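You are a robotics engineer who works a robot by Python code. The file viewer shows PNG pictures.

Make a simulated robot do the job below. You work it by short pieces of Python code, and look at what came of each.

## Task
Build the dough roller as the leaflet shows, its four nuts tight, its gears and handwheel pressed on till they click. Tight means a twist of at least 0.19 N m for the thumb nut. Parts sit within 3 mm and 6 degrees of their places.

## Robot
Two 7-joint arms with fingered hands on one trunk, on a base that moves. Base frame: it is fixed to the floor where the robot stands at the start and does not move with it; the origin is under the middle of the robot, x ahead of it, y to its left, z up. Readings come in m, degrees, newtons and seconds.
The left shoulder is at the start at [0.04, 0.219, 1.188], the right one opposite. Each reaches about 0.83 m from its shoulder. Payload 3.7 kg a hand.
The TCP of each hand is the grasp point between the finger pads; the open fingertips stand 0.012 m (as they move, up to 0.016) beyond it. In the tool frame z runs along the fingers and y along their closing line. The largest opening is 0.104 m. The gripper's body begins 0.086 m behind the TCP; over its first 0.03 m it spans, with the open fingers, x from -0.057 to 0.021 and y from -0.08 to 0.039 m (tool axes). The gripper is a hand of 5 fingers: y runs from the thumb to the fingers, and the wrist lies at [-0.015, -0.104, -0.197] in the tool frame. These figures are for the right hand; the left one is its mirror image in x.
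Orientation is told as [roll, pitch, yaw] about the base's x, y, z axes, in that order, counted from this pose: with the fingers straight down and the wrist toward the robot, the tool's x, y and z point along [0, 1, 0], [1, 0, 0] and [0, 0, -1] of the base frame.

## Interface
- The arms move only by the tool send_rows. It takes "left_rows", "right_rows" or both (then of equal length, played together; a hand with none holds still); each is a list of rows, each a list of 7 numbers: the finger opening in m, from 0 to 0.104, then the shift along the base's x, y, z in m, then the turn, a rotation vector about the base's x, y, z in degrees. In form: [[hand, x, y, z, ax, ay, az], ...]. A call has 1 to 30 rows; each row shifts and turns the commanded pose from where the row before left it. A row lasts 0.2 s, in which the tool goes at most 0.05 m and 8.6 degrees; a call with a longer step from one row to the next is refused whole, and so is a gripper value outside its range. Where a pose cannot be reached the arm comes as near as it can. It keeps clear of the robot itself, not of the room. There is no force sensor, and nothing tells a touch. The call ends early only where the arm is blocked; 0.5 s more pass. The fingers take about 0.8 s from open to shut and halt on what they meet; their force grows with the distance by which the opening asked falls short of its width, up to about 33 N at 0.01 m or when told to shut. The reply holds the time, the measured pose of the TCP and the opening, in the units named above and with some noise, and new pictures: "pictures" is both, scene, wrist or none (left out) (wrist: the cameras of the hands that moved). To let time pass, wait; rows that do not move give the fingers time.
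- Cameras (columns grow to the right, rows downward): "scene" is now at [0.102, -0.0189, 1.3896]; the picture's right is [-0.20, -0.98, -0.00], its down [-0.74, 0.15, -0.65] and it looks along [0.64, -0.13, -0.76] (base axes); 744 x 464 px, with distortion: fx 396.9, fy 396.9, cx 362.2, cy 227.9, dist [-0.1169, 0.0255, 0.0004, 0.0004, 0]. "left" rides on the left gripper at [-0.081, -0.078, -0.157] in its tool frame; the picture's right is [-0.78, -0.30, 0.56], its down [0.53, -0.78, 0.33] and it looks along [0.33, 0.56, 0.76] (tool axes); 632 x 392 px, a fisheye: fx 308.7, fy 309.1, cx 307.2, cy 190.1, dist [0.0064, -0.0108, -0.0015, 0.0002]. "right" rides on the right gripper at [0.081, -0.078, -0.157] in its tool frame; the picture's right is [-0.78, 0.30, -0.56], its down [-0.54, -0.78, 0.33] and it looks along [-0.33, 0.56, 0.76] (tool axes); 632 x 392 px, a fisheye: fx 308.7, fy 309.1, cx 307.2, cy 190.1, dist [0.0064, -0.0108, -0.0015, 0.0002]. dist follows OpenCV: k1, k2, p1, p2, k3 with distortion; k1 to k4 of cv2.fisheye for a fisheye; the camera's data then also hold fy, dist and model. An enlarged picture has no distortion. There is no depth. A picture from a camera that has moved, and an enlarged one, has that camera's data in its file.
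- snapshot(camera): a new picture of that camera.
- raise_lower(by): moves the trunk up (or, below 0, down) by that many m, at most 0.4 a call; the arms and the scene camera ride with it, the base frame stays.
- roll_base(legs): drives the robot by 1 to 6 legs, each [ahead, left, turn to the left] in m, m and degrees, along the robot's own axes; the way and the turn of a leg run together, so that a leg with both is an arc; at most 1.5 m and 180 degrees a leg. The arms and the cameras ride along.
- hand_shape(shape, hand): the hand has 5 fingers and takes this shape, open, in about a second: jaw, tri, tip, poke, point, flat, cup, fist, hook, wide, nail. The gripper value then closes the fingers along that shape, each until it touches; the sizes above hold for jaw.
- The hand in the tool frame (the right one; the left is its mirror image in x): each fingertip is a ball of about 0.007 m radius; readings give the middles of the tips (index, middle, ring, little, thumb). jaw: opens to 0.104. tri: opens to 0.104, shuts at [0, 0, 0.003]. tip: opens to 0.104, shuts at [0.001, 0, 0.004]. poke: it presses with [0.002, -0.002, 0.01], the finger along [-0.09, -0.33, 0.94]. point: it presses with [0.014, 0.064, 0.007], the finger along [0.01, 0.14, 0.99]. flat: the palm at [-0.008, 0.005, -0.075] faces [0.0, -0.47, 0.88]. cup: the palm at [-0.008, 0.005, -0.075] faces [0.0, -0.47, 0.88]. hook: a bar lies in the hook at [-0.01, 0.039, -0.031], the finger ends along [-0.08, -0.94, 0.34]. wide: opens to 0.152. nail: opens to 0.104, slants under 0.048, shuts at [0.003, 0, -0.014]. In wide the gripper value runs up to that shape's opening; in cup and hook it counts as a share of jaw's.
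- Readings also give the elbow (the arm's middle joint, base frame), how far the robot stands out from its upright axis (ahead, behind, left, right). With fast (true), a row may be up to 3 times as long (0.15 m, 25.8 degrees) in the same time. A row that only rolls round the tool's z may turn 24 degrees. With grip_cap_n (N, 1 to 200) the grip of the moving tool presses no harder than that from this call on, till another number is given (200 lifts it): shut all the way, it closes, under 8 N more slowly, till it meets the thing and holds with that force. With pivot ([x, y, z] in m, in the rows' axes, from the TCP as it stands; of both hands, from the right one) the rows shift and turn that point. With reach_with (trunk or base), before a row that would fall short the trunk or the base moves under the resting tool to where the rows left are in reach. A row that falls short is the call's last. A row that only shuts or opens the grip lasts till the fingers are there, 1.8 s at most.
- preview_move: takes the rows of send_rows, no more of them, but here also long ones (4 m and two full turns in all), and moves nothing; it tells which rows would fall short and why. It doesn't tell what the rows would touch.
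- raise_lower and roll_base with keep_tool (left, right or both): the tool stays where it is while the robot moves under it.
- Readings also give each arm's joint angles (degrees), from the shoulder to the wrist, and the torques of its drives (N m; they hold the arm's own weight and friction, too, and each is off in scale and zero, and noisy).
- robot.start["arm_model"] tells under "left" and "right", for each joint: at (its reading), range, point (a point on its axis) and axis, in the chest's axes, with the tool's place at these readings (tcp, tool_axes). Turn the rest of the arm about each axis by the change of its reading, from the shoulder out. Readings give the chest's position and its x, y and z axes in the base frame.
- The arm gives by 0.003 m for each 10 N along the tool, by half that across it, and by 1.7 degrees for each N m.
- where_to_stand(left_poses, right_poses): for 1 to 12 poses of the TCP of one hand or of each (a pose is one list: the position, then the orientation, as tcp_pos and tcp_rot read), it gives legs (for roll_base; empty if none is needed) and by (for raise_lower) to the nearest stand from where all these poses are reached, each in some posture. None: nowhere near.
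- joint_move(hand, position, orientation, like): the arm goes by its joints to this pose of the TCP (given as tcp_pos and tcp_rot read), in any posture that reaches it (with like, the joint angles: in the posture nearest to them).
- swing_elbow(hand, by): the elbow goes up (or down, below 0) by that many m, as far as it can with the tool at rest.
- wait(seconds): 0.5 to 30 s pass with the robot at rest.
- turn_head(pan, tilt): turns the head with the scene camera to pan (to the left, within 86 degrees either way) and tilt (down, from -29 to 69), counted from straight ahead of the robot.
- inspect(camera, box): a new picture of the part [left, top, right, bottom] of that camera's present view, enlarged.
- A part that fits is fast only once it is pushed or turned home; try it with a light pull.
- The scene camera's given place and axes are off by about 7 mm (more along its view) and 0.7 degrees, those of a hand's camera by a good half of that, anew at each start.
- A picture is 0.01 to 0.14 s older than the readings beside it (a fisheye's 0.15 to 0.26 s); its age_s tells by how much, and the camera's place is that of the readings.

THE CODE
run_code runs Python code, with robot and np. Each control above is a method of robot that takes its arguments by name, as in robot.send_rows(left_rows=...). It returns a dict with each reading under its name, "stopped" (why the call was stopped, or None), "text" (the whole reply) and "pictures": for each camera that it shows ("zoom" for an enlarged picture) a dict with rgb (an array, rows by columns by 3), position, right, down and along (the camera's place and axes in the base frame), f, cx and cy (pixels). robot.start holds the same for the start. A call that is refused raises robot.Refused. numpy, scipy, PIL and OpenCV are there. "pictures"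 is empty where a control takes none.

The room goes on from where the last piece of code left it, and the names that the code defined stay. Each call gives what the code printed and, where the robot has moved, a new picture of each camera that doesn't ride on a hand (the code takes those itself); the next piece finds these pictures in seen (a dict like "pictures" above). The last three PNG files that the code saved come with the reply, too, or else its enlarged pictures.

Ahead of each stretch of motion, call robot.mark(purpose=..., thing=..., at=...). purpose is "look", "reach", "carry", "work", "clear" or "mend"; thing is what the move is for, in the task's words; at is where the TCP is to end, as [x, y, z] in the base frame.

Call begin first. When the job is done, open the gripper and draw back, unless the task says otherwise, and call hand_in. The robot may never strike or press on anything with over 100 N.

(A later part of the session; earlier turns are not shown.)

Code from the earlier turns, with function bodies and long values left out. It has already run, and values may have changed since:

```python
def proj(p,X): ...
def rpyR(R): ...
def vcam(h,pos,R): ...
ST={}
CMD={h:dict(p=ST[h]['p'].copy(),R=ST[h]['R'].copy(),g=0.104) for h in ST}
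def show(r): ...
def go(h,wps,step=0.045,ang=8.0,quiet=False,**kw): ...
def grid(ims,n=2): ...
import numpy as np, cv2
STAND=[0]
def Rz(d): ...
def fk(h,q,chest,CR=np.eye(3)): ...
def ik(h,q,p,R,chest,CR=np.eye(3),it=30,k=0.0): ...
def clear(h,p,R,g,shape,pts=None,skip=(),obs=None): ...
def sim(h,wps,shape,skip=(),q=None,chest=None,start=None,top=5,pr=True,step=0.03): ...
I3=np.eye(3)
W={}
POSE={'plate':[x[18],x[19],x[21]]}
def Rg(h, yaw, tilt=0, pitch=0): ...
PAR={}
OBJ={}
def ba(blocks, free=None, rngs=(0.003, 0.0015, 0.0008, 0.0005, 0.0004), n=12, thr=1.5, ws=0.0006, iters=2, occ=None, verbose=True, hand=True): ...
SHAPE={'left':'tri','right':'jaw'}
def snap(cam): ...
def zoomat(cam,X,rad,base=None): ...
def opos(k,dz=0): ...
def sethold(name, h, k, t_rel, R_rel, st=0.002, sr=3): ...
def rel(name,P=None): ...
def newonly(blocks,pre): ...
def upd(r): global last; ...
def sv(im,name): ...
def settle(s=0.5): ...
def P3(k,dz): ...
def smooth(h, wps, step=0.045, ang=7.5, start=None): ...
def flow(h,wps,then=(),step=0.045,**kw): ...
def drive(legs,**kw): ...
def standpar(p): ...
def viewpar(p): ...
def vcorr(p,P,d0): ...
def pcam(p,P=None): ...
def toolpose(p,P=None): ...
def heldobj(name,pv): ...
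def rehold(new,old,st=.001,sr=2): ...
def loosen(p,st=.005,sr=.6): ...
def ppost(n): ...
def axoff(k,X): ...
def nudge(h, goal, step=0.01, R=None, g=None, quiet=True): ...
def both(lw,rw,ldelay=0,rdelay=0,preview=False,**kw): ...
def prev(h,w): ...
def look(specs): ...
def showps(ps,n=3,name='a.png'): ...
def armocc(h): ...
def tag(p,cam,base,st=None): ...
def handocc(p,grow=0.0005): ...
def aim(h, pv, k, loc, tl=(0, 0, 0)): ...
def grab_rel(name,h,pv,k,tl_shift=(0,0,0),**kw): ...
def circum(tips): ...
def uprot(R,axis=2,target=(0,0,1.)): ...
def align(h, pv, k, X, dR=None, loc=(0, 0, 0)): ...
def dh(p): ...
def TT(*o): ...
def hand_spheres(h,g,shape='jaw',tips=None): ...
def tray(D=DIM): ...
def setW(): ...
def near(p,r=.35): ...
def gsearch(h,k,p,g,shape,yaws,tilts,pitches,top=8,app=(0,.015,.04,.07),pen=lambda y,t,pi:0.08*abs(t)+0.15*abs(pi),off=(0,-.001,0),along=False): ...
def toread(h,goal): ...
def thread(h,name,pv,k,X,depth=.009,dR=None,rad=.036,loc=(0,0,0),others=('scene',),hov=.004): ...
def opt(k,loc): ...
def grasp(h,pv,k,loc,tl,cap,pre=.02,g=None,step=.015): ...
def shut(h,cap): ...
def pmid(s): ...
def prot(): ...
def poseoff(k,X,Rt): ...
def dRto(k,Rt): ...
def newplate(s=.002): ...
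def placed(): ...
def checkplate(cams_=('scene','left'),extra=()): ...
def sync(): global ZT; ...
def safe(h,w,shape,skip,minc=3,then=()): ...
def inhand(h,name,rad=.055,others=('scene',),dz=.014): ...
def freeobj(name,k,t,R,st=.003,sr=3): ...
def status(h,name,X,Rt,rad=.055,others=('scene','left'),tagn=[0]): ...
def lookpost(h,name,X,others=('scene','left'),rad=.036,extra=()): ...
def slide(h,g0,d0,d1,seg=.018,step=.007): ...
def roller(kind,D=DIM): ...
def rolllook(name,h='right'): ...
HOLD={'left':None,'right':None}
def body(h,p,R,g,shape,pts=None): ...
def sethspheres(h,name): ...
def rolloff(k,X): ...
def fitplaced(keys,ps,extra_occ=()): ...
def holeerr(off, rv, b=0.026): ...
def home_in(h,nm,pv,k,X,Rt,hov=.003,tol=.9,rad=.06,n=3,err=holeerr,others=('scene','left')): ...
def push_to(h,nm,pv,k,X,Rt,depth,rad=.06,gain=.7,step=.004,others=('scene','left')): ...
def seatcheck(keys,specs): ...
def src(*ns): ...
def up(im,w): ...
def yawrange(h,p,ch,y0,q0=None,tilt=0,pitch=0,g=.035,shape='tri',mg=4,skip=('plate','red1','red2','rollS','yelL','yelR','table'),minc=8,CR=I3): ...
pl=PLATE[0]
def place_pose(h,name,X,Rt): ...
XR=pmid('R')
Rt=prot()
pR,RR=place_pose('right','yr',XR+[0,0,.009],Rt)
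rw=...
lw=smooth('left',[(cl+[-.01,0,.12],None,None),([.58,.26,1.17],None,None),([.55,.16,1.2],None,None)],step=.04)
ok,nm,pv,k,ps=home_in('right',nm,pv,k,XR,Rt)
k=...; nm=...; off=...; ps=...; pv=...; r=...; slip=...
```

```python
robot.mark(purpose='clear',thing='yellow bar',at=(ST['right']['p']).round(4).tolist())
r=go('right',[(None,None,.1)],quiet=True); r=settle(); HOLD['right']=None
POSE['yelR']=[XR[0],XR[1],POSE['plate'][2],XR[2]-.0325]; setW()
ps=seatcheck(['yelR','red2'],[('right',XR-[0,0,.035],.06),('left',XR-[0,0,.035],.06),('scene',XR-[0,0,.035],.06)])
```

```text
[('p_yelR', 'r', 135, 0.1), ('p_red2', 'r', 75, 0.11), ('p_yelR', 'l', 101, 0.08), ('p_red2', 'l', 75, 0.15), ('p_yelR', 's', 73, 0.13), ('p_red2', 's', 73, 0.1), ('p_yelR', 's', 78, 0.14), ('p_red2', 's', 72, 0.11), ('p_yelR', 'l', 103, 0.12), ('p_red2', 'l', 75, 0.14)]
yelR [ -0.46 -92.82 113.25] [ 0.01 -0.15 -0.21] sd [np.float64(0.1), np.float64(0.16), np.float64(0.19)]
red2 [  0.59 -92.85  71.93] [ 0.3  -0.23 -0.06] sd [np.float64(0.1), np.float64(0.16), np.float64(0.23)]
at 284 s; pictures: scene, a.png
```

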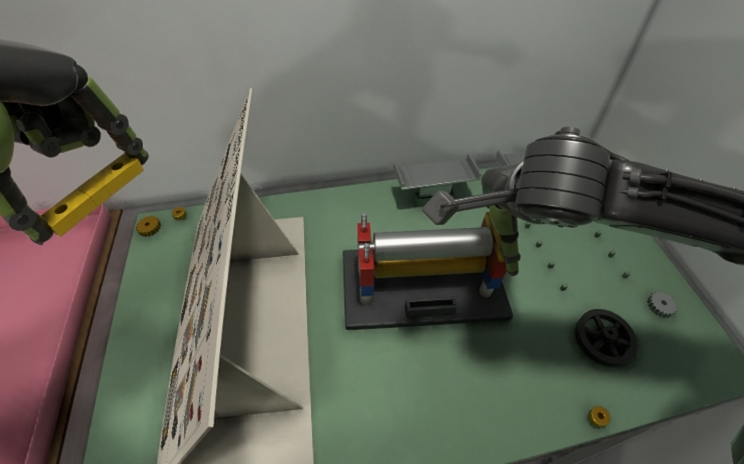

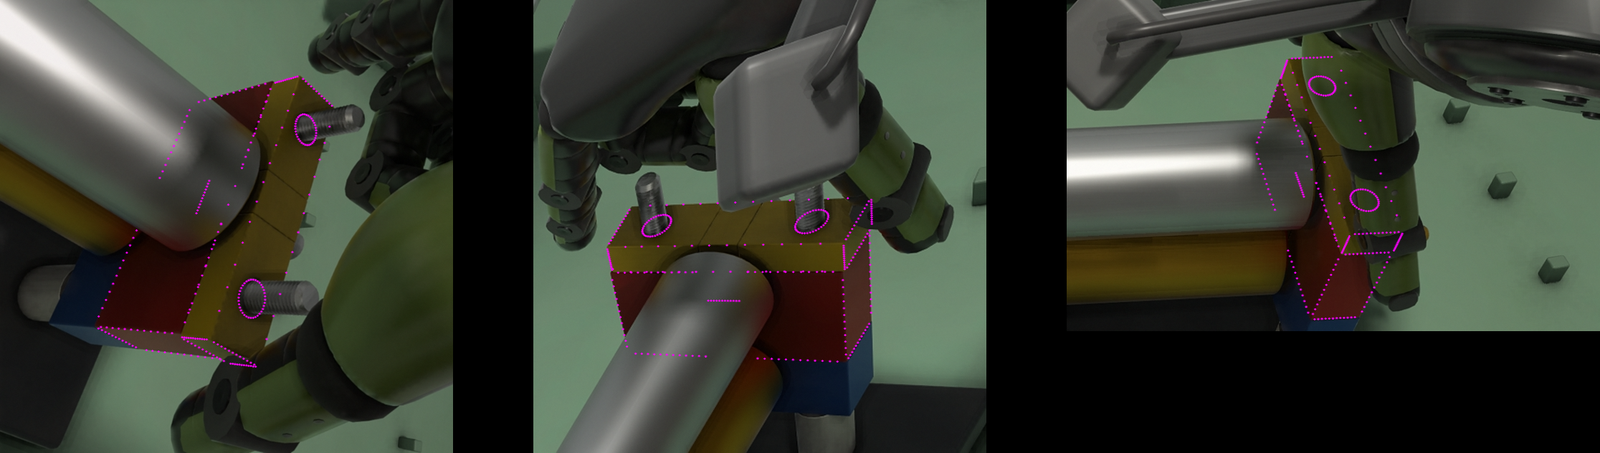

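```python
XL=pmid('L'); pL,RL=place_pose('left','yl',XL+[0,0,.009],Rt); print(pL,rpyR(RL))
c=CMD['right']['p']; cl=CMD['left']['p']
ph=opos('nutNR')+[.02,0,.15]
for y in(45,60,75,90):
    v=vcam('right',ph,Rg('right',y)); print(y,np.round(proj(v,XL)),np.round(proj(v,opos('nutNR'))))
rw=smooth('right',[(c+[0,0,.06],None,None),(c+[-.1,-.05,.08],Rg('right',25,6),.07),(ph,Rg('right',70),.05)])
lw=smooth('left',[([.61,.0,1.195],Rg('left',-15),None),(pL+[0,0,.09],RL,None),(pL+[0,0,.012],None,None)],step=.04)+[(pL,None,None,.007)]
sim('right',rw,'tip',skip=()); sim('left',lw+[(pL-[0,0,.041],None,None)],'tip',skip=('yelL','plate','red1','rollS')); print(both(lw,rw,ldelay=3,preview=True))
```

```text
[ 0.6357 -0.067   1.0221] [-0.3857 -1.4804 -7.6679]
45 [371.  16.] [208. 278.]
60 [415.  61.] [207. 272.]
75 [451. 111.] [207. 267.]
90 [479. 165.] [209. 263.]
right n 23 ikerr 0.000 q [ 84. 125. -83. 136. 127. -71. -64.] elbow [ 0.08 -0.47  1.21] [(16, 'yelR', 'thumbtip', 0), (18, 'plate', 'thumbtip', 0), (26, 'red2', 'thumbtip', 0), (41, 'rollS', 'thumbtip', 0), (53, 'rightwall', 'upper', 7)]
left n 23 ikerr 0.000 q [ 111.    2. -111.  107.   65.  -71.  106.] elbow [0.55 0.23 1.29] [(27, 'rollG', 'held', 22), (38, 'blue1', 'held', 22), (45, 'board', 'forearm', 22), (66, 'spM', 'held', 22), (67, 'spL', 'held', 22)]
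every row is in reach
at 286 s; pictures: scene
```

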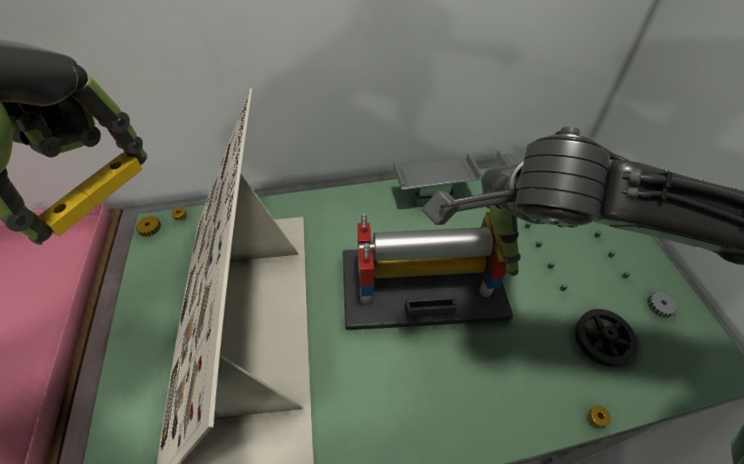

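```python
robot.mark(purpose='carry',thing='yellow bar',at=pL.round(4).tolist())
r=both(lw,rw,ldelay=3); r=settle(); show(r)
nm,pv,k,ps,off,rv,slip=status('left','yl',XL,Rt,rad=.06,others=('scene','right'))
showps(ps,3)
```

```text
left [ 0.6343 -0.0659  1.0242] [-0.3 -1.6 -7.4] gap 0.0817 err [-1.4  1.1  2.1]
right [ 0.395  -0.3286  1.0086] [-0.1 -0.3 69.9] gap 0.0501 err [-1.8 -1.9  2.4]
[('l', 155, 0.15), ('l', 23, 0.24), ('l', 154, 0.26), ('s', 13, 0.41), ('s', 18, 0.39), ('s', 148, 0.19), ('r', 150, 0.08), ('r', 74, 0.1), ('r', 114, 0.14)]
off [ 0.19 -1.11  9.71] rot [-0.9  -1.24  0.24] slip [ 0.4   0.21 -0.47] gap 0.0817
at 290 s; pictures: scene, a.png
```

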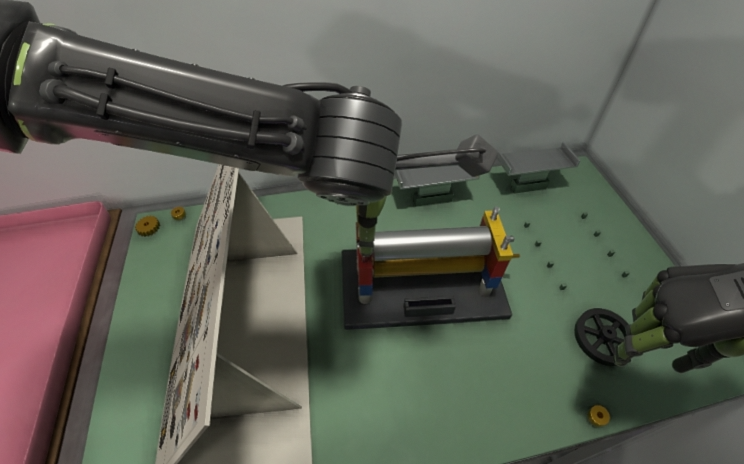

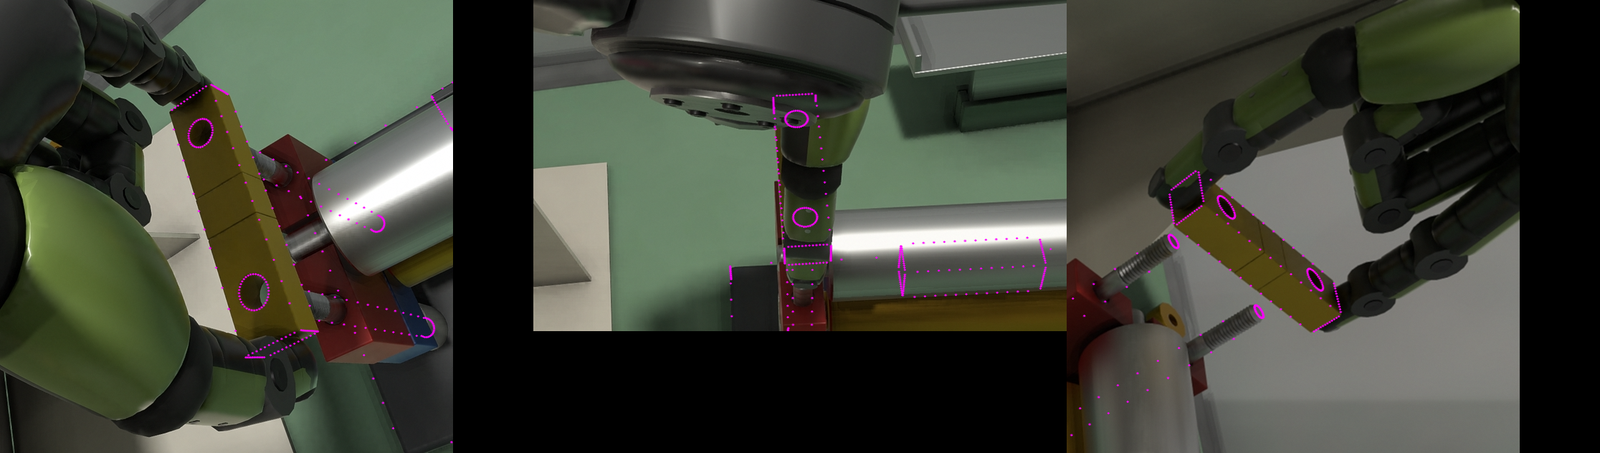

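```python
O=('right',)
robot.mark(purpose='carry',thing='yellow bar',at=(pL-[0,0,.041]).round(4).tolist())
ok,nm,pv,k,ps=home_in('left',nm,pv,k,XL,Rt,others=O); print(ok)
if ok:
    nm,pv,k,ps,off,rv,slip=push_to('left',nm,pv,k,XL,Rt,.014,others=O)
    if off[2]<-11.5 and abs(slip[2])<1.5:
        nm,pv,k,ps,off,rv,slip=push_to('left',nm,pv,k,XL,Rt,.0255,gain=.9,step=.003,others=O)
        if off[2]<-22.5 and abs(slip[2])<1.5:
            c=CMD['left']['p']+[-.5*off[0]/1000,-.5*off[1]/1000,-(.0318+off[2]/1000)]
            go('left',[(c,None,None,.004)],quiet=True); r=settle()
            nm,pv,k,ps,off,rv,slip=status('left',nm,XL,Rt,rad=.06,others=O)
showps(ps,2)
```

```text
[('l', 154, 0.14), ('l', 34, 0.27), ('l', 156, 0.28), ('r', 151, 0.08), ('r', 64, 0.3), ('r', 102, 0.33)]
off [-0.79 -0.08  5.04] rot [-0.02 -0.17 -0.39] slip [-0.05 -0.05 -0.17] gap 0.0817
err 0.86
True
[('l', 132, 0.08), ('l', 87, 0.28), ('l', 170, 0.26), ('r', 124, 0.14), ('r', 74, 0.1), ('r', 133, 0.11)]
off [  0.21   0.22 -16.57] rot [-0.3  -0.06 -0.65] slip [0.31 0.24 0.82] gap 0.0817
[('l', 126, 0.09), ('l', 81, 0.31), ('l', 166, 0.28), ('r', 120, 0.14), ('r', 76, 0.07), ('r', 122, 0.11)]
off [ -0.43   0.35 -25.62] rot [-1.09 -0.   -0.09] slip [-0.19  0.08  0.18] gap 0.0817
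[('l', 124, 0.09), ('l', 77, 0.28), ('l', 152, 0.24), ('r', 120, 0.17), ('r', 76, 0.09), ('r', 108, 0.15)]
off [ -0.04   0.25 -31.22] rot [-0.58  0.08  0.11] slip [ 0.03 -0.05 -0.11] gap 0.0817
at 296 s; pictures: scene, a.png
```

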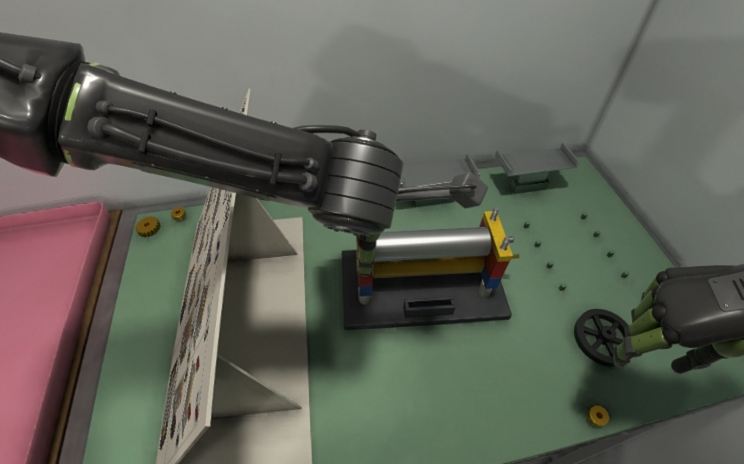

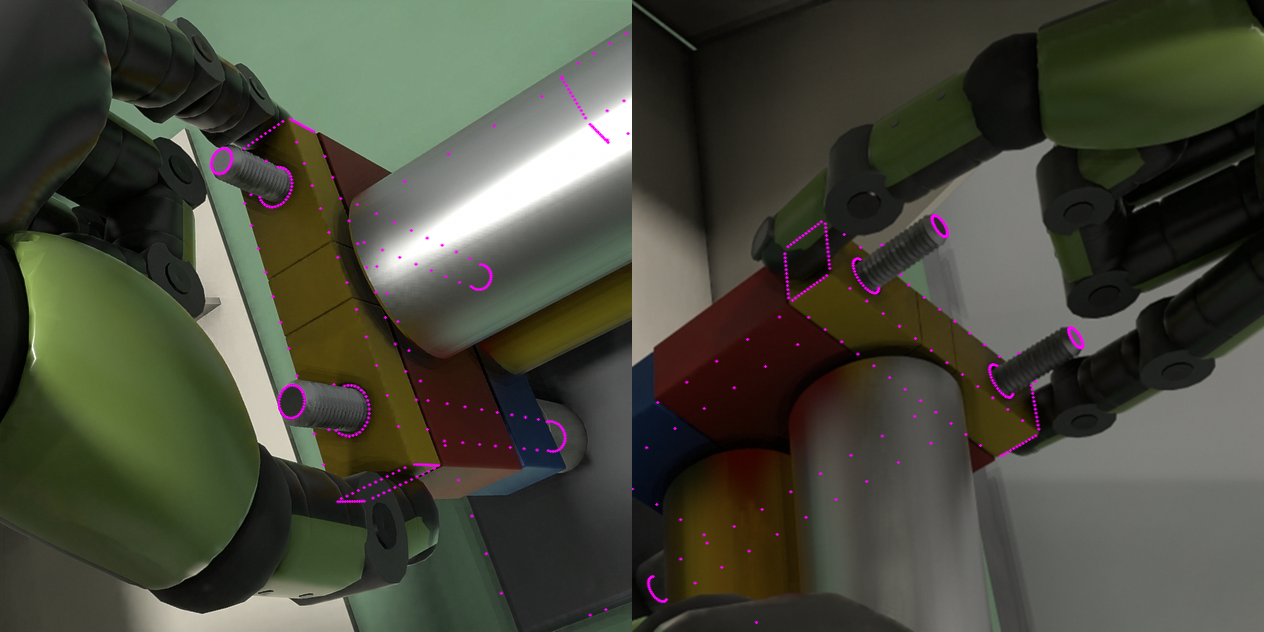

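```python
robot.mark(purpose='clear',thing='yellow bar',at=(ST['left']['p']).round(4).tolist())
r=go('left',[(None,None,.1)],quiet=True); r=settle(); HOLD['left']=None
POSE['yelL']=[XL[0],XL[1],POSE['plate'][2],XL[2]-.0325]; setW()
B,ps,nb=look([('left',XL-[0,0,.035],.06,[pl]),('right',XL-[0,0,.035],.06,[pl]),('left',opos(pl,.04),.11,[pl]),('right',opos(pl,.04),.11,[pl])])
for p in ps: p['occ']=placed()+[W['board']]
ba(nb,free=newonly(nb,[]),rngs=(.004,.002,.0008),verbose=False); fitplaced(['yelL','red1'],ps)
z=zoomat('right',ppost('NL')-[0,0,.01],.02,B['right']); z2=zoomat('left',ppost('NL')-[0,0,.01],.018,B['left']); z3=zoomat('right',opos('nutNR',.008),.025,B['right']); z4=zoomat('scene',opos('nutNR',.008),.025)
sv(grid([z,z2,z3,z4],2),'a.png')
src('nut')
```

```text
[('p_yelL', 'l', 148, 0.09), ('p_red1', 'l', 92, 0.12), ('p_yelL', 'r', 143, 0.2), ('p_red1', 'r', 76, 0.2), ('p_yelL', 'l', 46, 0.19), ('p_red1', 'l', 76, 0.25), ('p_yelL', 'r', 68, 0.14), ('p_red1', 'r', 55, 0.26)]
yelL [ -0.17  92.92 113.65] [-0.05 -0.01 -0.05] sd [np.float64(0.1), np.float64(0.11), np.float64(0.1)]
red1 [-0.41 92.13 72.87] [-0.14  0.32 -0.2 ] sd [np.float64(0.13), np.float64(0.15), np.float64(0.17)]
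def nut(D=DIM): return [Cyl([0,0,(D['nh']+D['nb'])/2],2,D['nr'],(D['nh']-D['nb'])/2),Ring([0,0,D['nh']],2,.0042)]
at 298 s; pictures: scene, a.png
```

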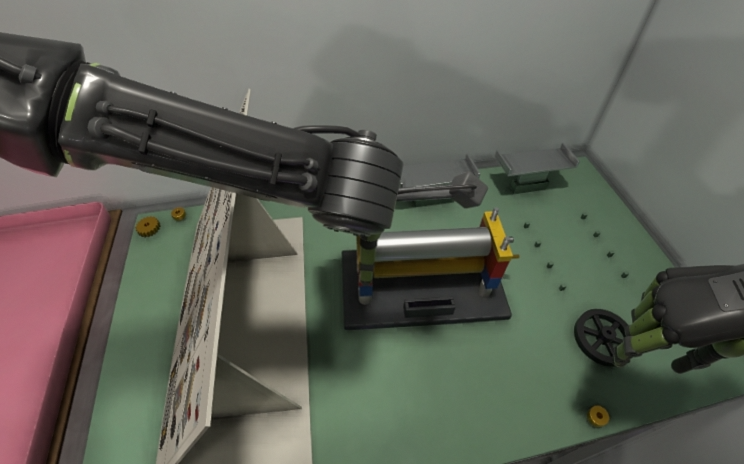

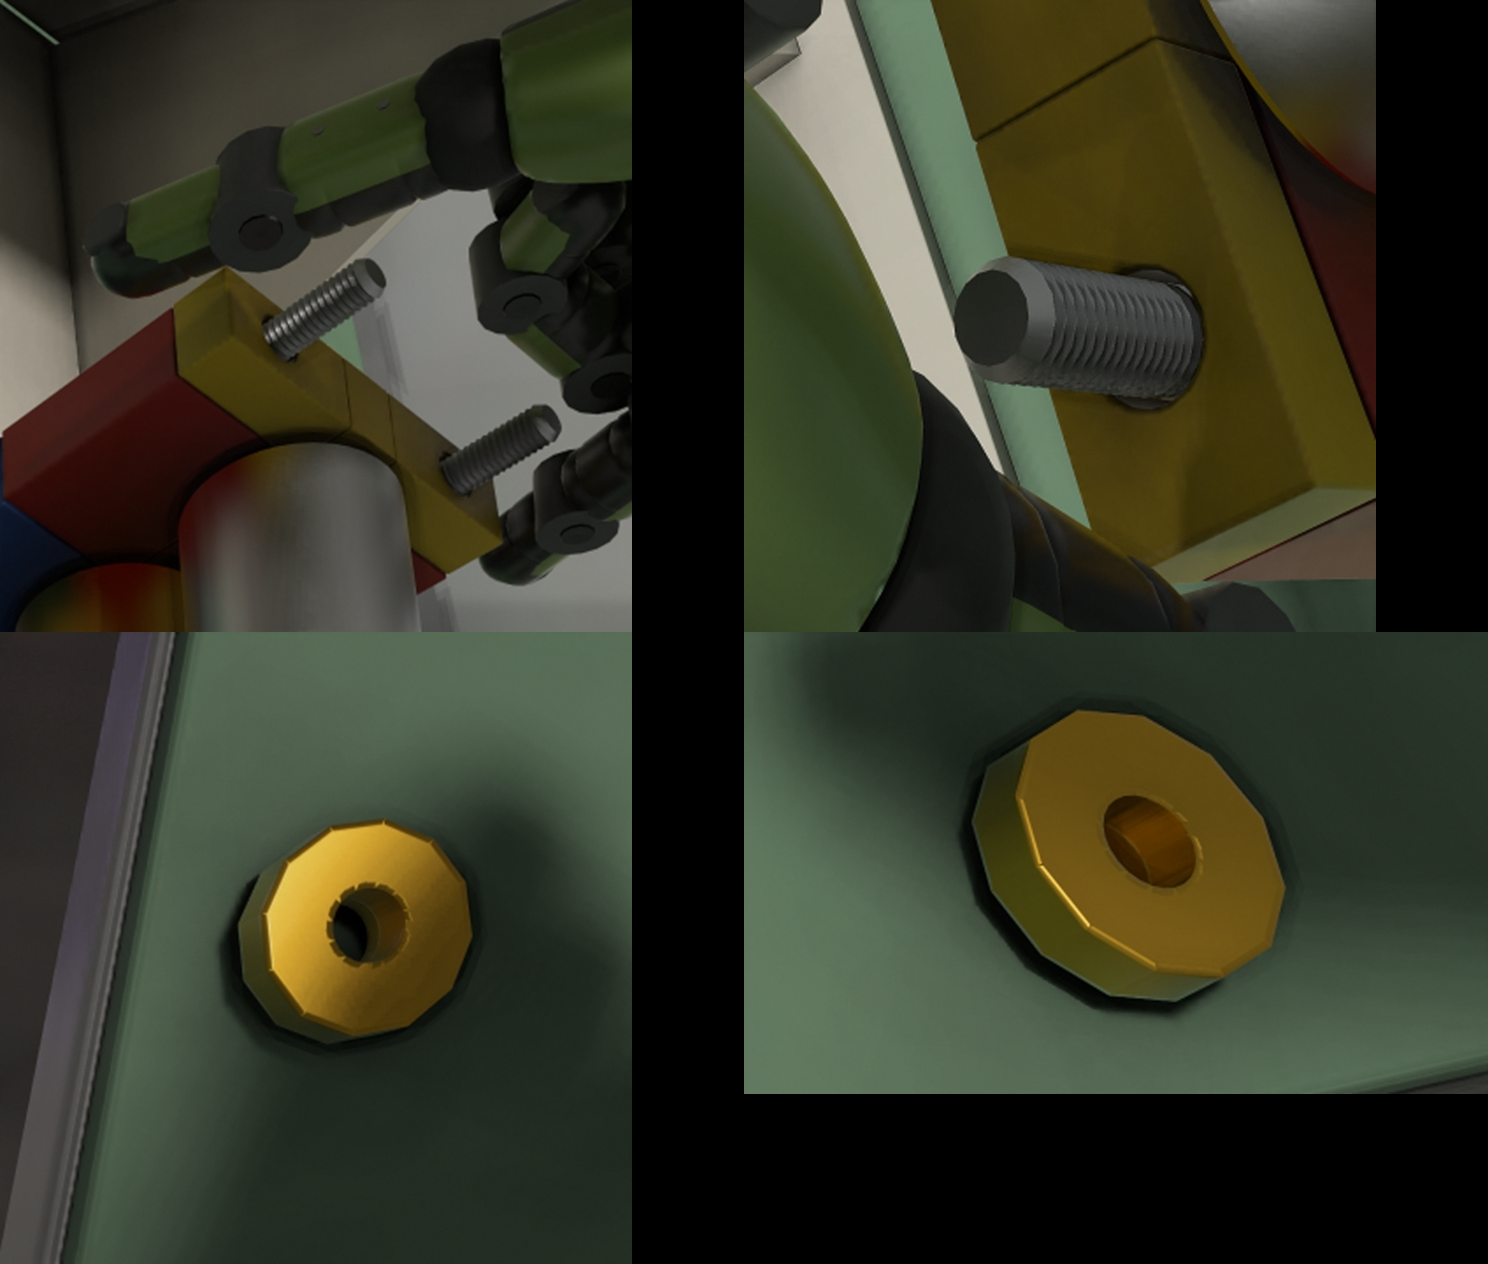

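```python
def rsearch(h,k,p,g,shape,yaws,tilts,pitches,ch,top=6,CR=I3,skip=(),q0=None,app=(0,.02,.05,.1)):
    rg=np.array(robot.start['arm_model'][h]['range']); out=[]; q0=last[h+'_joint angles'] if q0 is None else q0
    obs={q:v for q,v in near(p).items() if q not in(k,'table')+tuple(skip)}
    for y in yaws:
        for t in tilts:
            for pi in pitches:
                R=Rg(h,y,t,pi); cl=min(clear(h,p+[0,0,a],R,g,shape,obs=obs)[0] for a in app)
                if cl[0]<2: continue
                q,e=ik(h,q0,p,R,np.array(ch,float),CR,it=50); m=np.minimum(q-rg[:,0],rg[:,1]-q)
                if e>.001: continue
                c2=clear(h,p,R,g,shape,fk(h,q,np.array(ch,float),CR)[2],(k,'table')+tuple(skip))[0]
                out.append((round(min(cl[0],c2[0],25)+min(m.min(),12)-.15*abs(t)-.3*abs(pi),1),y,t,pi,min(cl,c2),np.round(q).tolist()))
    out.sort(reverse=True)
    for o in out[:top]: print(o)
    return out
ch=last['chest position']; print(ch)
print('NL'); o=rsearch('left','nutNL',P3('nutNL',.015),.036,'tri',range(-150,-40,15),(0,),(0,),ch)
print('FL'); o=rsearch('left','nutFL',P3('nutFL',.015),.036,'tri',range(-120,90,15),(0,10),(0,),ch)
print('B left'); o=rsearch('left','nutB',P3('nutB',.015),.036,'tri',range(-150,0,15),(-10,0,10),(0,8),ch)
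print('B right'); o=rsearch('right','nutB',P3('nutB',.015),.036,'tri',range(45,150,15),(-10,0,10),(0,8),[.25,.06,1.19],CR=Rz(10))
print(W['board'][0][0] if False else [(b['c'].round(3),b['h'].round(3)) if isinstance(b,dict) else b for b in W['board'][0]],W['board'][1],W['gusset'])
```

```text
[0.2064, 0.0187, 1.186]
NL
(np.float64(21.6), -150, 0, 0, (14, 'board', 'little'), [108.0, 73.0, -139.0, 135.0, 110.0, -67.0, -103.0])
(np.float64(19.0), -120, 0, 0, (19, 'board', 'middletip'), [117.0, 91.0, -147.0, 137.0, 106.0, -63.0, -86.0])
(np.float64(18.4), -135, 0, 0, (16, 'board', 'little'), [113.0, 81.0, -145.0, 136.0, 110.0, -64.0, -96.0])
(np.float64(13.1), -105, 0, 0, (11, 'board', 'middle'), [117.0, 102.0, -145.0, 139.0, 101.0, -62.0, -75.0])
(np.float64(5.8), -90, 0, 0, (4, 'board', 'middle'), [114.0, 111.0, -141.0, 142.0, 95.0, -60.0, -65.0])
FL
(22.0, 45, 0, 0, (10, 'backwall', 'index'), [94.0, 19.0, -125.0, 62.0, 69.0, -64.0, 101.0])
(18.0, 30, 0, 0, (6, 'backwall', 'index'), [95.0, 24.0, -126.0, 68.0, 66.0, -54.0, 91.0])
(15.5, -75, 10, 0, (5, 'backwall', 'little'), [81.0, 29.0, -99.0, 38.0, 131.0, -56.0, -84.0])
(13.5, 45, 10, 0, (3, 'backwall', 'index'), [92.0, 12.0, -126.0, 49.0, 75.0, -70.0, 89.0])
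(12.5, 30, 10, 0, (2, 'backwall', 'index'), [94.0, 17.0, -127.0, 60.0, 70.0, -61.0, 83.0])
B left
(13.5, -90, 10, 0, (3, 'board', 'palm'), [80.0, 13.0, -96.0, 32.0, 128.0, -60.0, -87.0])
(11.6, -75, 0, 8, (2, 'backwall', 'little'), [77.0, 14.0, -89.0, 30.0, 130.0, -60.0, -76.0])
(np.float64(2.1), -60, 0, 8, (3, 'backwall', 'little'), [96.0, 13.0, -145.0, 51.0, 13.0, 33.0, 96.0])
(np.float64(0.8), -90, 10, 8, (3, 'board', 'palm'), [89.0, 8.0, -145.0, 29.0, 13.0, 58.0, 71.0])
B right
(14.1, 90, 10, 8, (6, 'board', 'palm'), [72.0, 27.0, -85.0, 64.0, 109.0, -44.0, -61.0])
(14.0, 90, 0, 0, (2, 'backwall', 'flange'), [75.0, 17.0, -84.0, 48.0, 110.0, -60.0, -60.0])
(11.6, 90, 0, 8, (2, 'backwall', 'flange'), [73.0, 21.0, -83.0, 50.0, 118.0, -56.0, -67.0])
(11.6, 75, 0, 8, (2, 'backwall', 'little'), [73.0, 27.0, -85.0, 64.0, 106.0, -42.0, -42.0])
(10.1, 105, 10, 8, (2, 'backwall', 'flange'), [73.0, 21.0, -83.0, 50.0, 121.0, -58.0, -85.0])
[(array([ 0.   , -0.002, -0.154]), array([0.208, 0.003, 0.154]))] [0.5945 0.0693 1.1266] ([{'k': 'box', 'c': array([ 0.085, -0.089,  0.011]), 'h': array([0.003, 0.089, 0.011]), 'solid': True, 'edges': True, 'only': None}, {'k': 'box', 'c': array([ 0.085 , -0.0926,  0.0325]), 'h': array([0.003 , 0.0802, 0.011 ]), 'solid': True, 'edges': True, 'only': None}, {'k': 'box', 'c': array([ 0.085 , -0.0962,  0.054 ]), 'h': array([0.003 , 0.0715, 0.011 ]), 'solid': True, 'edges': True, 'only': None}, {'k': 'box', 'c': array([ 0.085 , -0.0998,  0.0755]), 'h': array([0.003 , 0.0627, 0.011 ]), 'solid': True, 'edges': True, 'only': None}, {'k': 'box', 'c': array([ 0.085 , -0.1034,  0.097 ]), 'h': array([0.003, 0.054, 0.011]), 'solid': True, 'edges': True, 'only': None}, {'k': 'box', 'c': array([ 0.085 , -0.107 ,  0.1185]), 'h': array([0.003 , 0.0452, 0.011 ]),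 'solid': True, 'edges': True, 'only': None}, {'k': 'box', 'c': array([ 0.085 , -0.1106,  0.14  ]), 'h': array([0.003 , 0.0364, 0.011 ]), 'solid': True, 'edges': True, 'only': None}, {'k': 'box', 'c': array([ 0.085 , -0.1142,  0.1615]), 'h': array([0.003 , 0.0277, 0.011 ]), 'solid': True, 'edges': True, 'only': None}, {'k': 'box', 'c': array([ 0.085 , -0.1178,  0.183 ]), 'h': array([0.003 , 0.0189, 0.011 ]), 'solid': True, 'edges': True, 'only': None}, {'k': 'box', 'c': array([ 0.085 , -0.1214,  0.2045]), 'h': array([0.003 , 0.0101, 0.011 ]), 'solid': True, 'edges': True, 'only': None}, {'k': 'box', 'c': array([ 0.335, -0.089,  0.011]), 'h': array([0.003, 0.089, 0.011]), 'solid': True, 'edges': True, 'only': None}, {'k': 'box', 'c': array([ 0.335 , -0.0926,  0.0325]), 'h': array([0.003 , 0.0802, 0.011 ]), 'solid': True, 'edges': True, 'only': None}, {'k': 'box', 'c': array([ 0.335 , -0.0962,  0.054 ]), 'h': array([0.003 , 0.0715, 0.011 ]), 'solid': True, 'edges': True, 'only': None}, {'k': 'box', 'c': array([ 0.335 , -0.0998,  0.0755]), 'h': array([0.003 , 0.0627, 0.011 ]), 'solid': True, 'edges': True, 'only': None}, {'k': 'box', 'c': array([ 0.335 , -0.1034,  0.097 ]), 'h': array([0.003, 0.054, 0.011]), 'solid': True, 'edges': True, 'only': None}, {'k': 'box', 'c': array([ 0.335 , -0.107 ,  0.1185]), 'h': array([0.003 , 0.0452, 0.011 ]), 'solid': True, 'edges': True, 'only': None}, {'k': 'box', 'c': array([ 0.335 , -0.1106,  0.14  ]), 'h': array([0.003 , 0.0364, 0.011 ]), 'solid': True, 'edges': True, 'only': None}, {'k': 'box', 'c': array([ 0.335 , -0.1142,  0.1615]), 'h': array([0.003 , 0.0277, 0.011 ]), 'solid': True, 'edges': True, 'only': None}, {'k': 'box', 'c': array([ 0.335 , -0.1178,  0.183 ]), 'h': array([0.003 , 0.0189, 0.011 ]), 'solid': True, 'edges': True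, 'only': None}, {'k': 'box', 'c': array([ 0.335 , -0.1214,  0.2045]), 'h': array([0.003 , 0.0101, 0.011 ]), 'solid': True, 'edges': True, 'only': None}, {'k': 'box', 'c': array([ 0.21 , -0.094,  0.002]), 'h': array([0.21 , 0.095, 0.002]), 'solid': True, 'edges': True, 'only': None}], array([0.4013, 0.2327, 0.8562]), array([[ 0.9981,  0.0623,  0.    ],
       [-0.0623,  0.9981,  0.    ],
       [ 0.    ,  0.    ,  1.    ]]))
at 298 s; pictures: none, as the robot has not moved
```

```python
B,ps,nb=look([('right',opos('nutNR',.008),.025,['nutNR']),('scene',opos('nutNR',.008),.03,['nutNR']),('right',opos(pl,.04),.11,[pl]),('scene',opos(pl,.04),.13,[pl])])
for p in ps: p['occ']=placed()+[W['board']]
ba(nb,free=lambda m:newonly(nb,['nutNR.'])(m) or m in('d.nh','d.nb','d.nr'),rngs=(.003,.0015,.0008,.0005)); print([round(PAR[m]*1000,2) for m in('nutNR.x','nutNR.y','d.nh','d.nb','d.nr')]); sync()
pvN=B['right']
robot.mark(purpose='reach',thing='thumb nut',at=P3('nutNR',.015).round(4).tolist())
r=robot.hand_shape(shape='tri',hand='right'); upd(r); SHAPE['right']='tri'; CMD['right']['g']=.104
TLN=np.array([0,.001,.0045])
goal=aim('right',pvN,'nutNR',(0,0,.0105),TLN); c=toread('right',goal); cl=CMD['left']['p']
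rw=smooth('right',[(c+[0,0,.05],None,.045),(c+[0,0,.015],None,.038)])+[(c,None,None,.008)]
lw=smooth('left',[(cl+[0,0,.08],None,None),([.61,-.04,1.18],Rg('left',-15),.06),([.54,.15,1.2],Rg('left',-40),.04)])
sim('right',rw,'tri',skip=('nutNR',)); sim('left',lw,'tip'); print(both(lw,rw,preview=True))
```

```text
[('nutNR', 'right', 113, 0.15), ('nutNR', 'scene', 113, 0.16), ('plate3', 'right', 107, 0.19), ('plate3', 'scene', 260, 0.24)]
[377.29, -327.02, 15.32, 4.74, 12.45]
right n 7 ikerr 0.000 q [  82.  120. -114.  132.  112.  -49.  -78.] elbow [ 0.1  -0.48  1.2 ] [(2, 'table', 'indextip', 6), (54, 'wheel', 'little', 6), (86, 'rightwall', 'upper', 6), (121, 'plate', 'little', 6), (140, 'red2', 'little', 5)]
left n 20 ikerr 0.000 q [126.  57. -81. 127. 108. -77.  37.] elbow [0.4 0.5 1.3] [(17, 'yelL', 'indextip', 0), (20, 'plate', 'indextip', 0), (26, 'red1', 'indextip', 0), (41, 'rollS', 'indextip', 0), (58, 'board', 'thumbtip', 14)]
every row is in reach
at 299 s; pictures: scene, 1206_zoom.png, 1207_zoom.png, 1208_zoom.png
```

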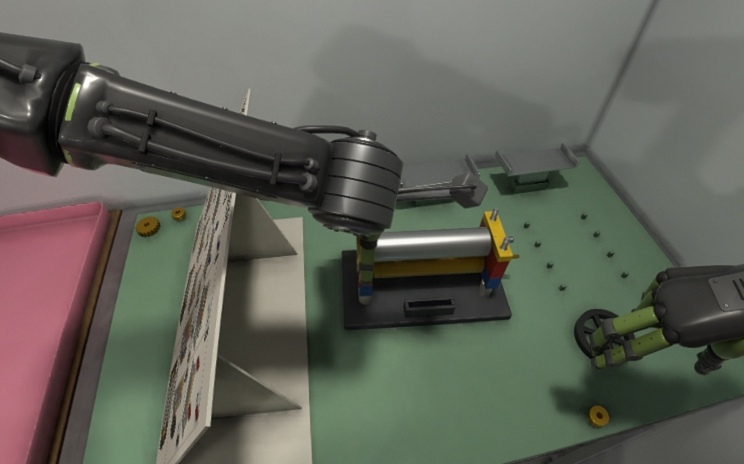

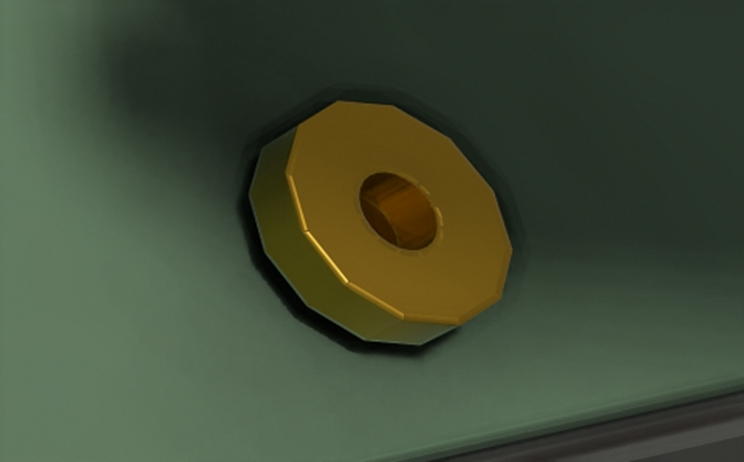

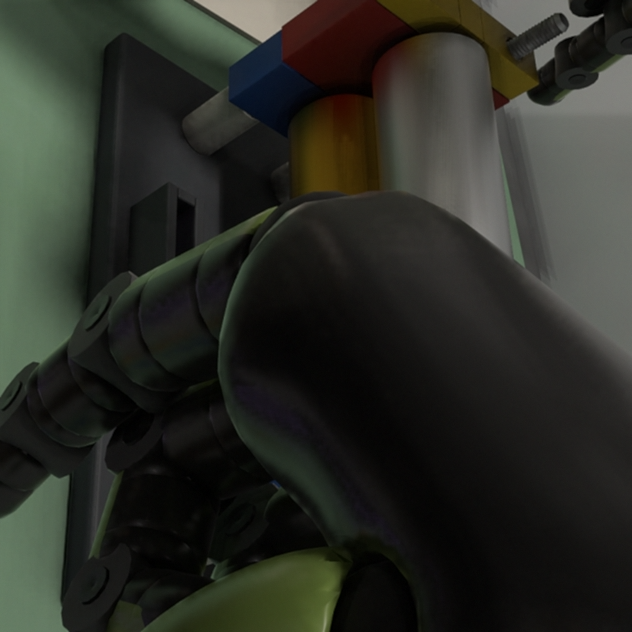

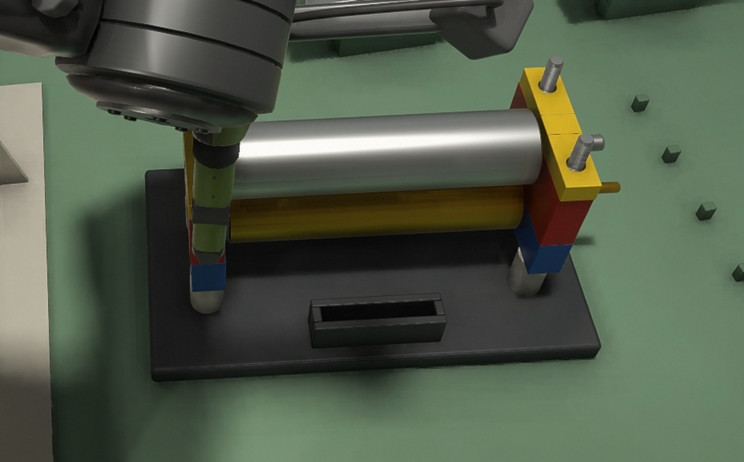

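```python
def tipsin(h,pv,k,idx=(0,1,4)):
    tp,tR=toolpose(pv); _,t,Ro=OBJ[k][0](PAR); return np.array([(tp+tR@np.array(last[h+'_fingertips'][i])-t)*1000 for i in idx])
r=both(lw,rw); r=settle(); print((goal-ST['right']['p'])*1000)
B,ps,nb=look([('right',opos('nutNR',.008),.035,['nutNR']),('scene',opos('nutNR',.008),.04,['nutNR'])])
ba(nb,free=newonly(nb,[]),rngs=(.003,.0015,.0008)); tp,tR=toolpose(B['right']); print('nut in tool',tR.T@(opos('nutNR',.0105)-tp)*1000,r['right_fingertips'])
showps(ps,2)
```

```text
[ 1.2624 -1.0603  0.2987]
[('nutNR', 'right', 115, 0.12), ('nutNR', 'scene', 59, 0.08)]
nut in tool [-0.4542 -0.3118  2.9913] [[0.0092, 0.0256, 0.0037], [-0.0089, 0.0258, 0.0043], [-0.0251, -0.0067, -0.0546], [-0.036, -0.0074, -0.0623], [-0.0003, -0.0258, 0.0029]]
at 303 s; pictures: scene, a.png
```

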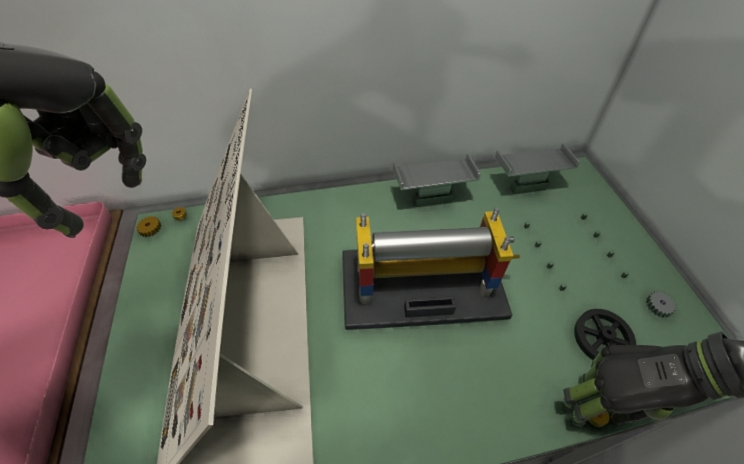

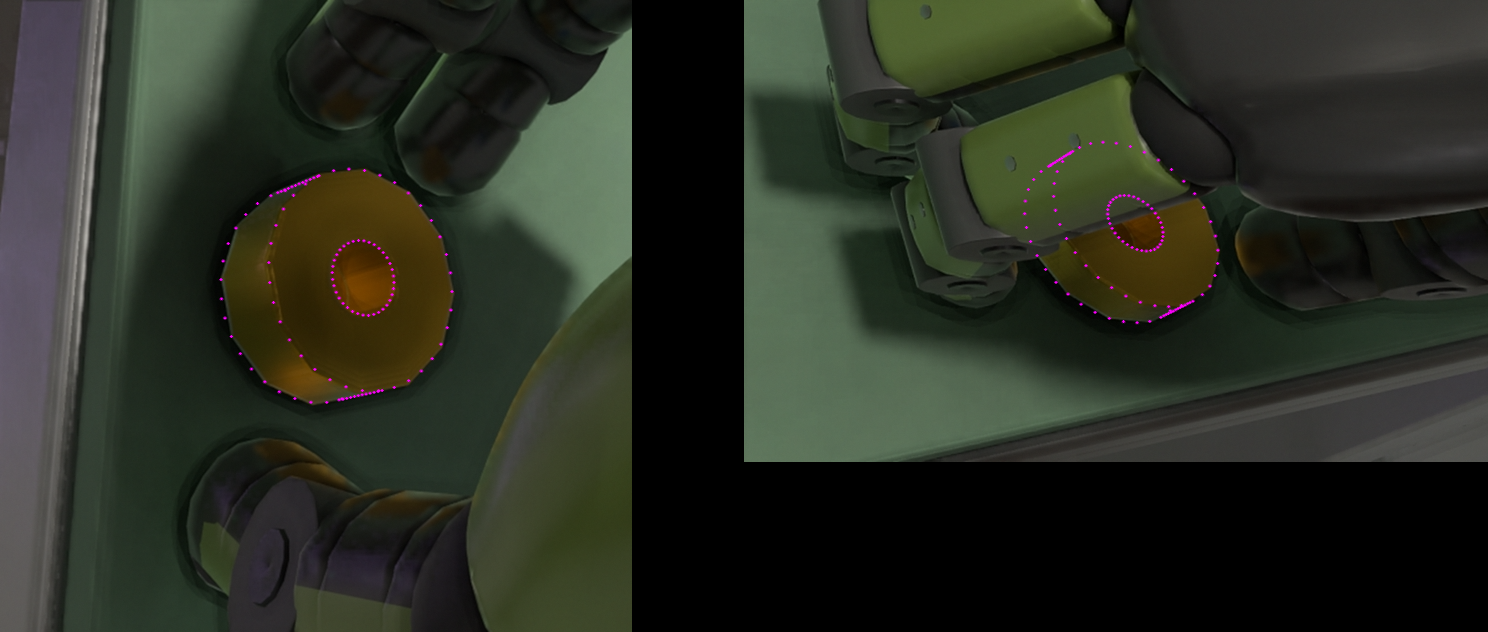

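```python
def pickup(h,name,k,pv,cap=10,thing='thumb nut',dz=.008,rad=.035,lift=.024,others=('scene',)):
    tp,tR=toolpose(pv); _,t,Ro=OBJ[k][0](PAR); rl=(tR.T@(t-tp),tR.T@Ro)
    r=shut(h,cap); robot.mark(purpose='carry',thing=thing,at=(ST[h]['p']+[0,0,lift]).round(4).tolist())
    go(h,[(CMD[h]['p']+[0,0,.006],None,None,.003),(CMD[h]['p']+[0,0,lift],None,None,.009)],quiet=True); r=settle(); print(r[h+'_fingertips'],circum(r[h+'_fingertips']))
    sethold(name,h,k,*rl,.002,4); print(rl[0]*1000); return inhand(h,name,rad=rad,dz=dz,others=others)
pv,k,ps=pickup('right','n1','nutNR',B['right']); showps(ps,2)
```

```text
tips [[0.0096, 0.016, 0.0036], [-0.0083, 0.0142, 0.0038], [-0.0253, -0.0064, -0.0593], [-0.0356, -0.0065, -0.0654], [0.0013, -0.0179, 0.0021]] 0.02
[[0.0096, 0.016, 0.0036], [-0.0083, 0.0142, 0.0038], [-0.0245, -0.0053, -0.0654], [-0.0369, -0.005, -0.0695], [0.0013, -0.0179, 0.0021]] (array([ 0.0022, -0.0002]), np.float64(0.017771728504153338))
[-0.4296 -0.2794 13.4912]
[('n1@307.3', 'right', 97, 0.12), ('n1@307.3', 'scene', 58, 0.13)]
in hand [-0.0312 -0.9033 13.6963] [ 0.5004 -0.7276  0.    ] gap 0.0183
at 307 s; pictures: scene, a.png
```

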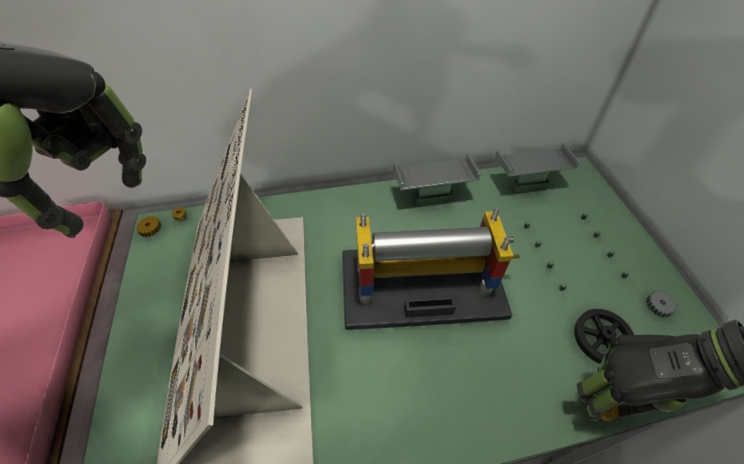

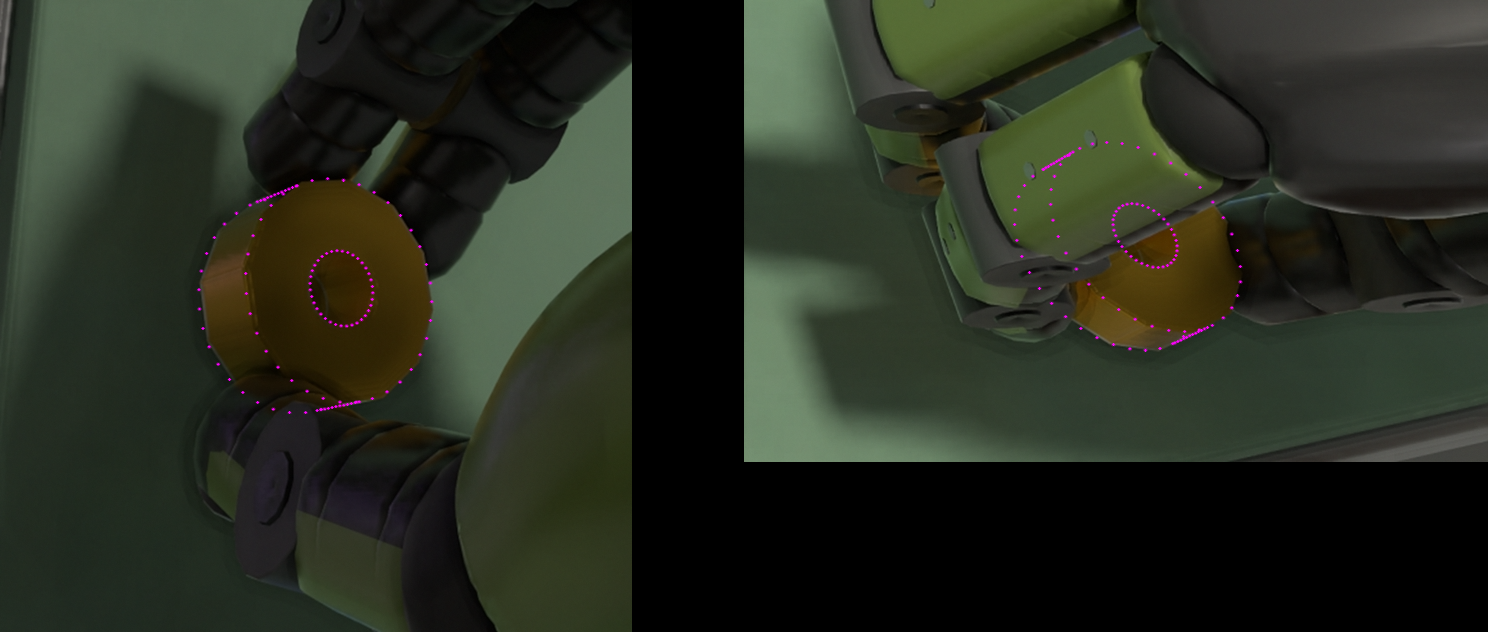

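```python
def nut_pose(h,name,X,yaw):
    t,Rr=rel(name); R=Rg(h,yaw); R=uprot(R@Rr)@R; s=f'st{STAND[0]}'
    return np.array(X)-R@t-[PAR[s+'.x'],PAR[s+'.y'],0],R
def nstatus(h,name,X,others,rad=.036,tagn=[100]):
    tagn[0]+=1; new=f"{name.split('_')[0]}_{tagn[0]}"; rehold(new,name,.0015,2); pv=snap(h); k=heldobj(new,pv); Xo=OBJ[k][0](PAR)[1]
    pv,k,ps,nb=lookpost(h,new,Xo,rad=rad,others=others); _,t,R=OBJ[k][0](PAR); off=(t-X)*1000; slip=(rel(new)[0]-rel(name)[0])*1000; tl=np.degrees(R[:2,2])
    print('off',off.round(2),'lean',tl.round(2),'slip',slip.round(2),'gap',ST[h]['g']); return new,pv,k,ps,off,tl,slip
sethspheres('right','n1'); X=ppost('NR'); pN,RN=nut_pose('right','n1',X+[0,0,.008],135); c=CMD['right']['p']
w=[(c+[.03,.0,.09],Rg('right',80),None),(pN+[-.04,-.02,.04],Rg('right',120),None),(pN+[0,0,.012],RN,None)]; th=[(pN,None,None,.007)]
safe('right',w,'tri',('nutNR',),then=th)
robot.mark(purpose='carry',thing='thumb nut',at=pN.round(4).tolist())
r=flow('right',w,then=th,quiet=True); r=settle(); show(r)
nm,pv,k,ps,off,tl,slip=nstatus('right','n1',X,('scene','left')); showps(ps,3)
```

```text
right n 21 ikerr 0.000 q [  88.   60.  -81.   95.  126. -102.  -93.] elbow [ 0.42 -0.46  1.18] [(5, 'plate', 'held', 20), (25, 'yelR', 'held', 20), (31, 'rollS', 'held', 20), (36, 'red2', 'held', 20), (41, 'table', 'held', 0)]
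left [0.5419 0.1506 1.2008] [  0.   -0.2 -39.9] gap 0.0401 err [1.9 0.6 0.8]
right [ 0.5853 -0.2476  1.0242] [  0.5   0.7 134.9] gap 0.0173 err [-1.  -1.5  1.2]
[('r', 102, 0.11), ('r', 42, 0.08), ('r', 143, 0.33), ('s', 14, 0.13), ('s', 6, 0.19), ('s', 191, 0.18), ('l', 48, 0.18), ('l', 33, 0.19), ('l', 162, 0.26)]
off [-1.   -1.59  6.89] lean [-0.33  0.85] slip [-1.17  0.65  1.9 ] gap 0.0173
at 311 s; pictures: scene, a.png
```

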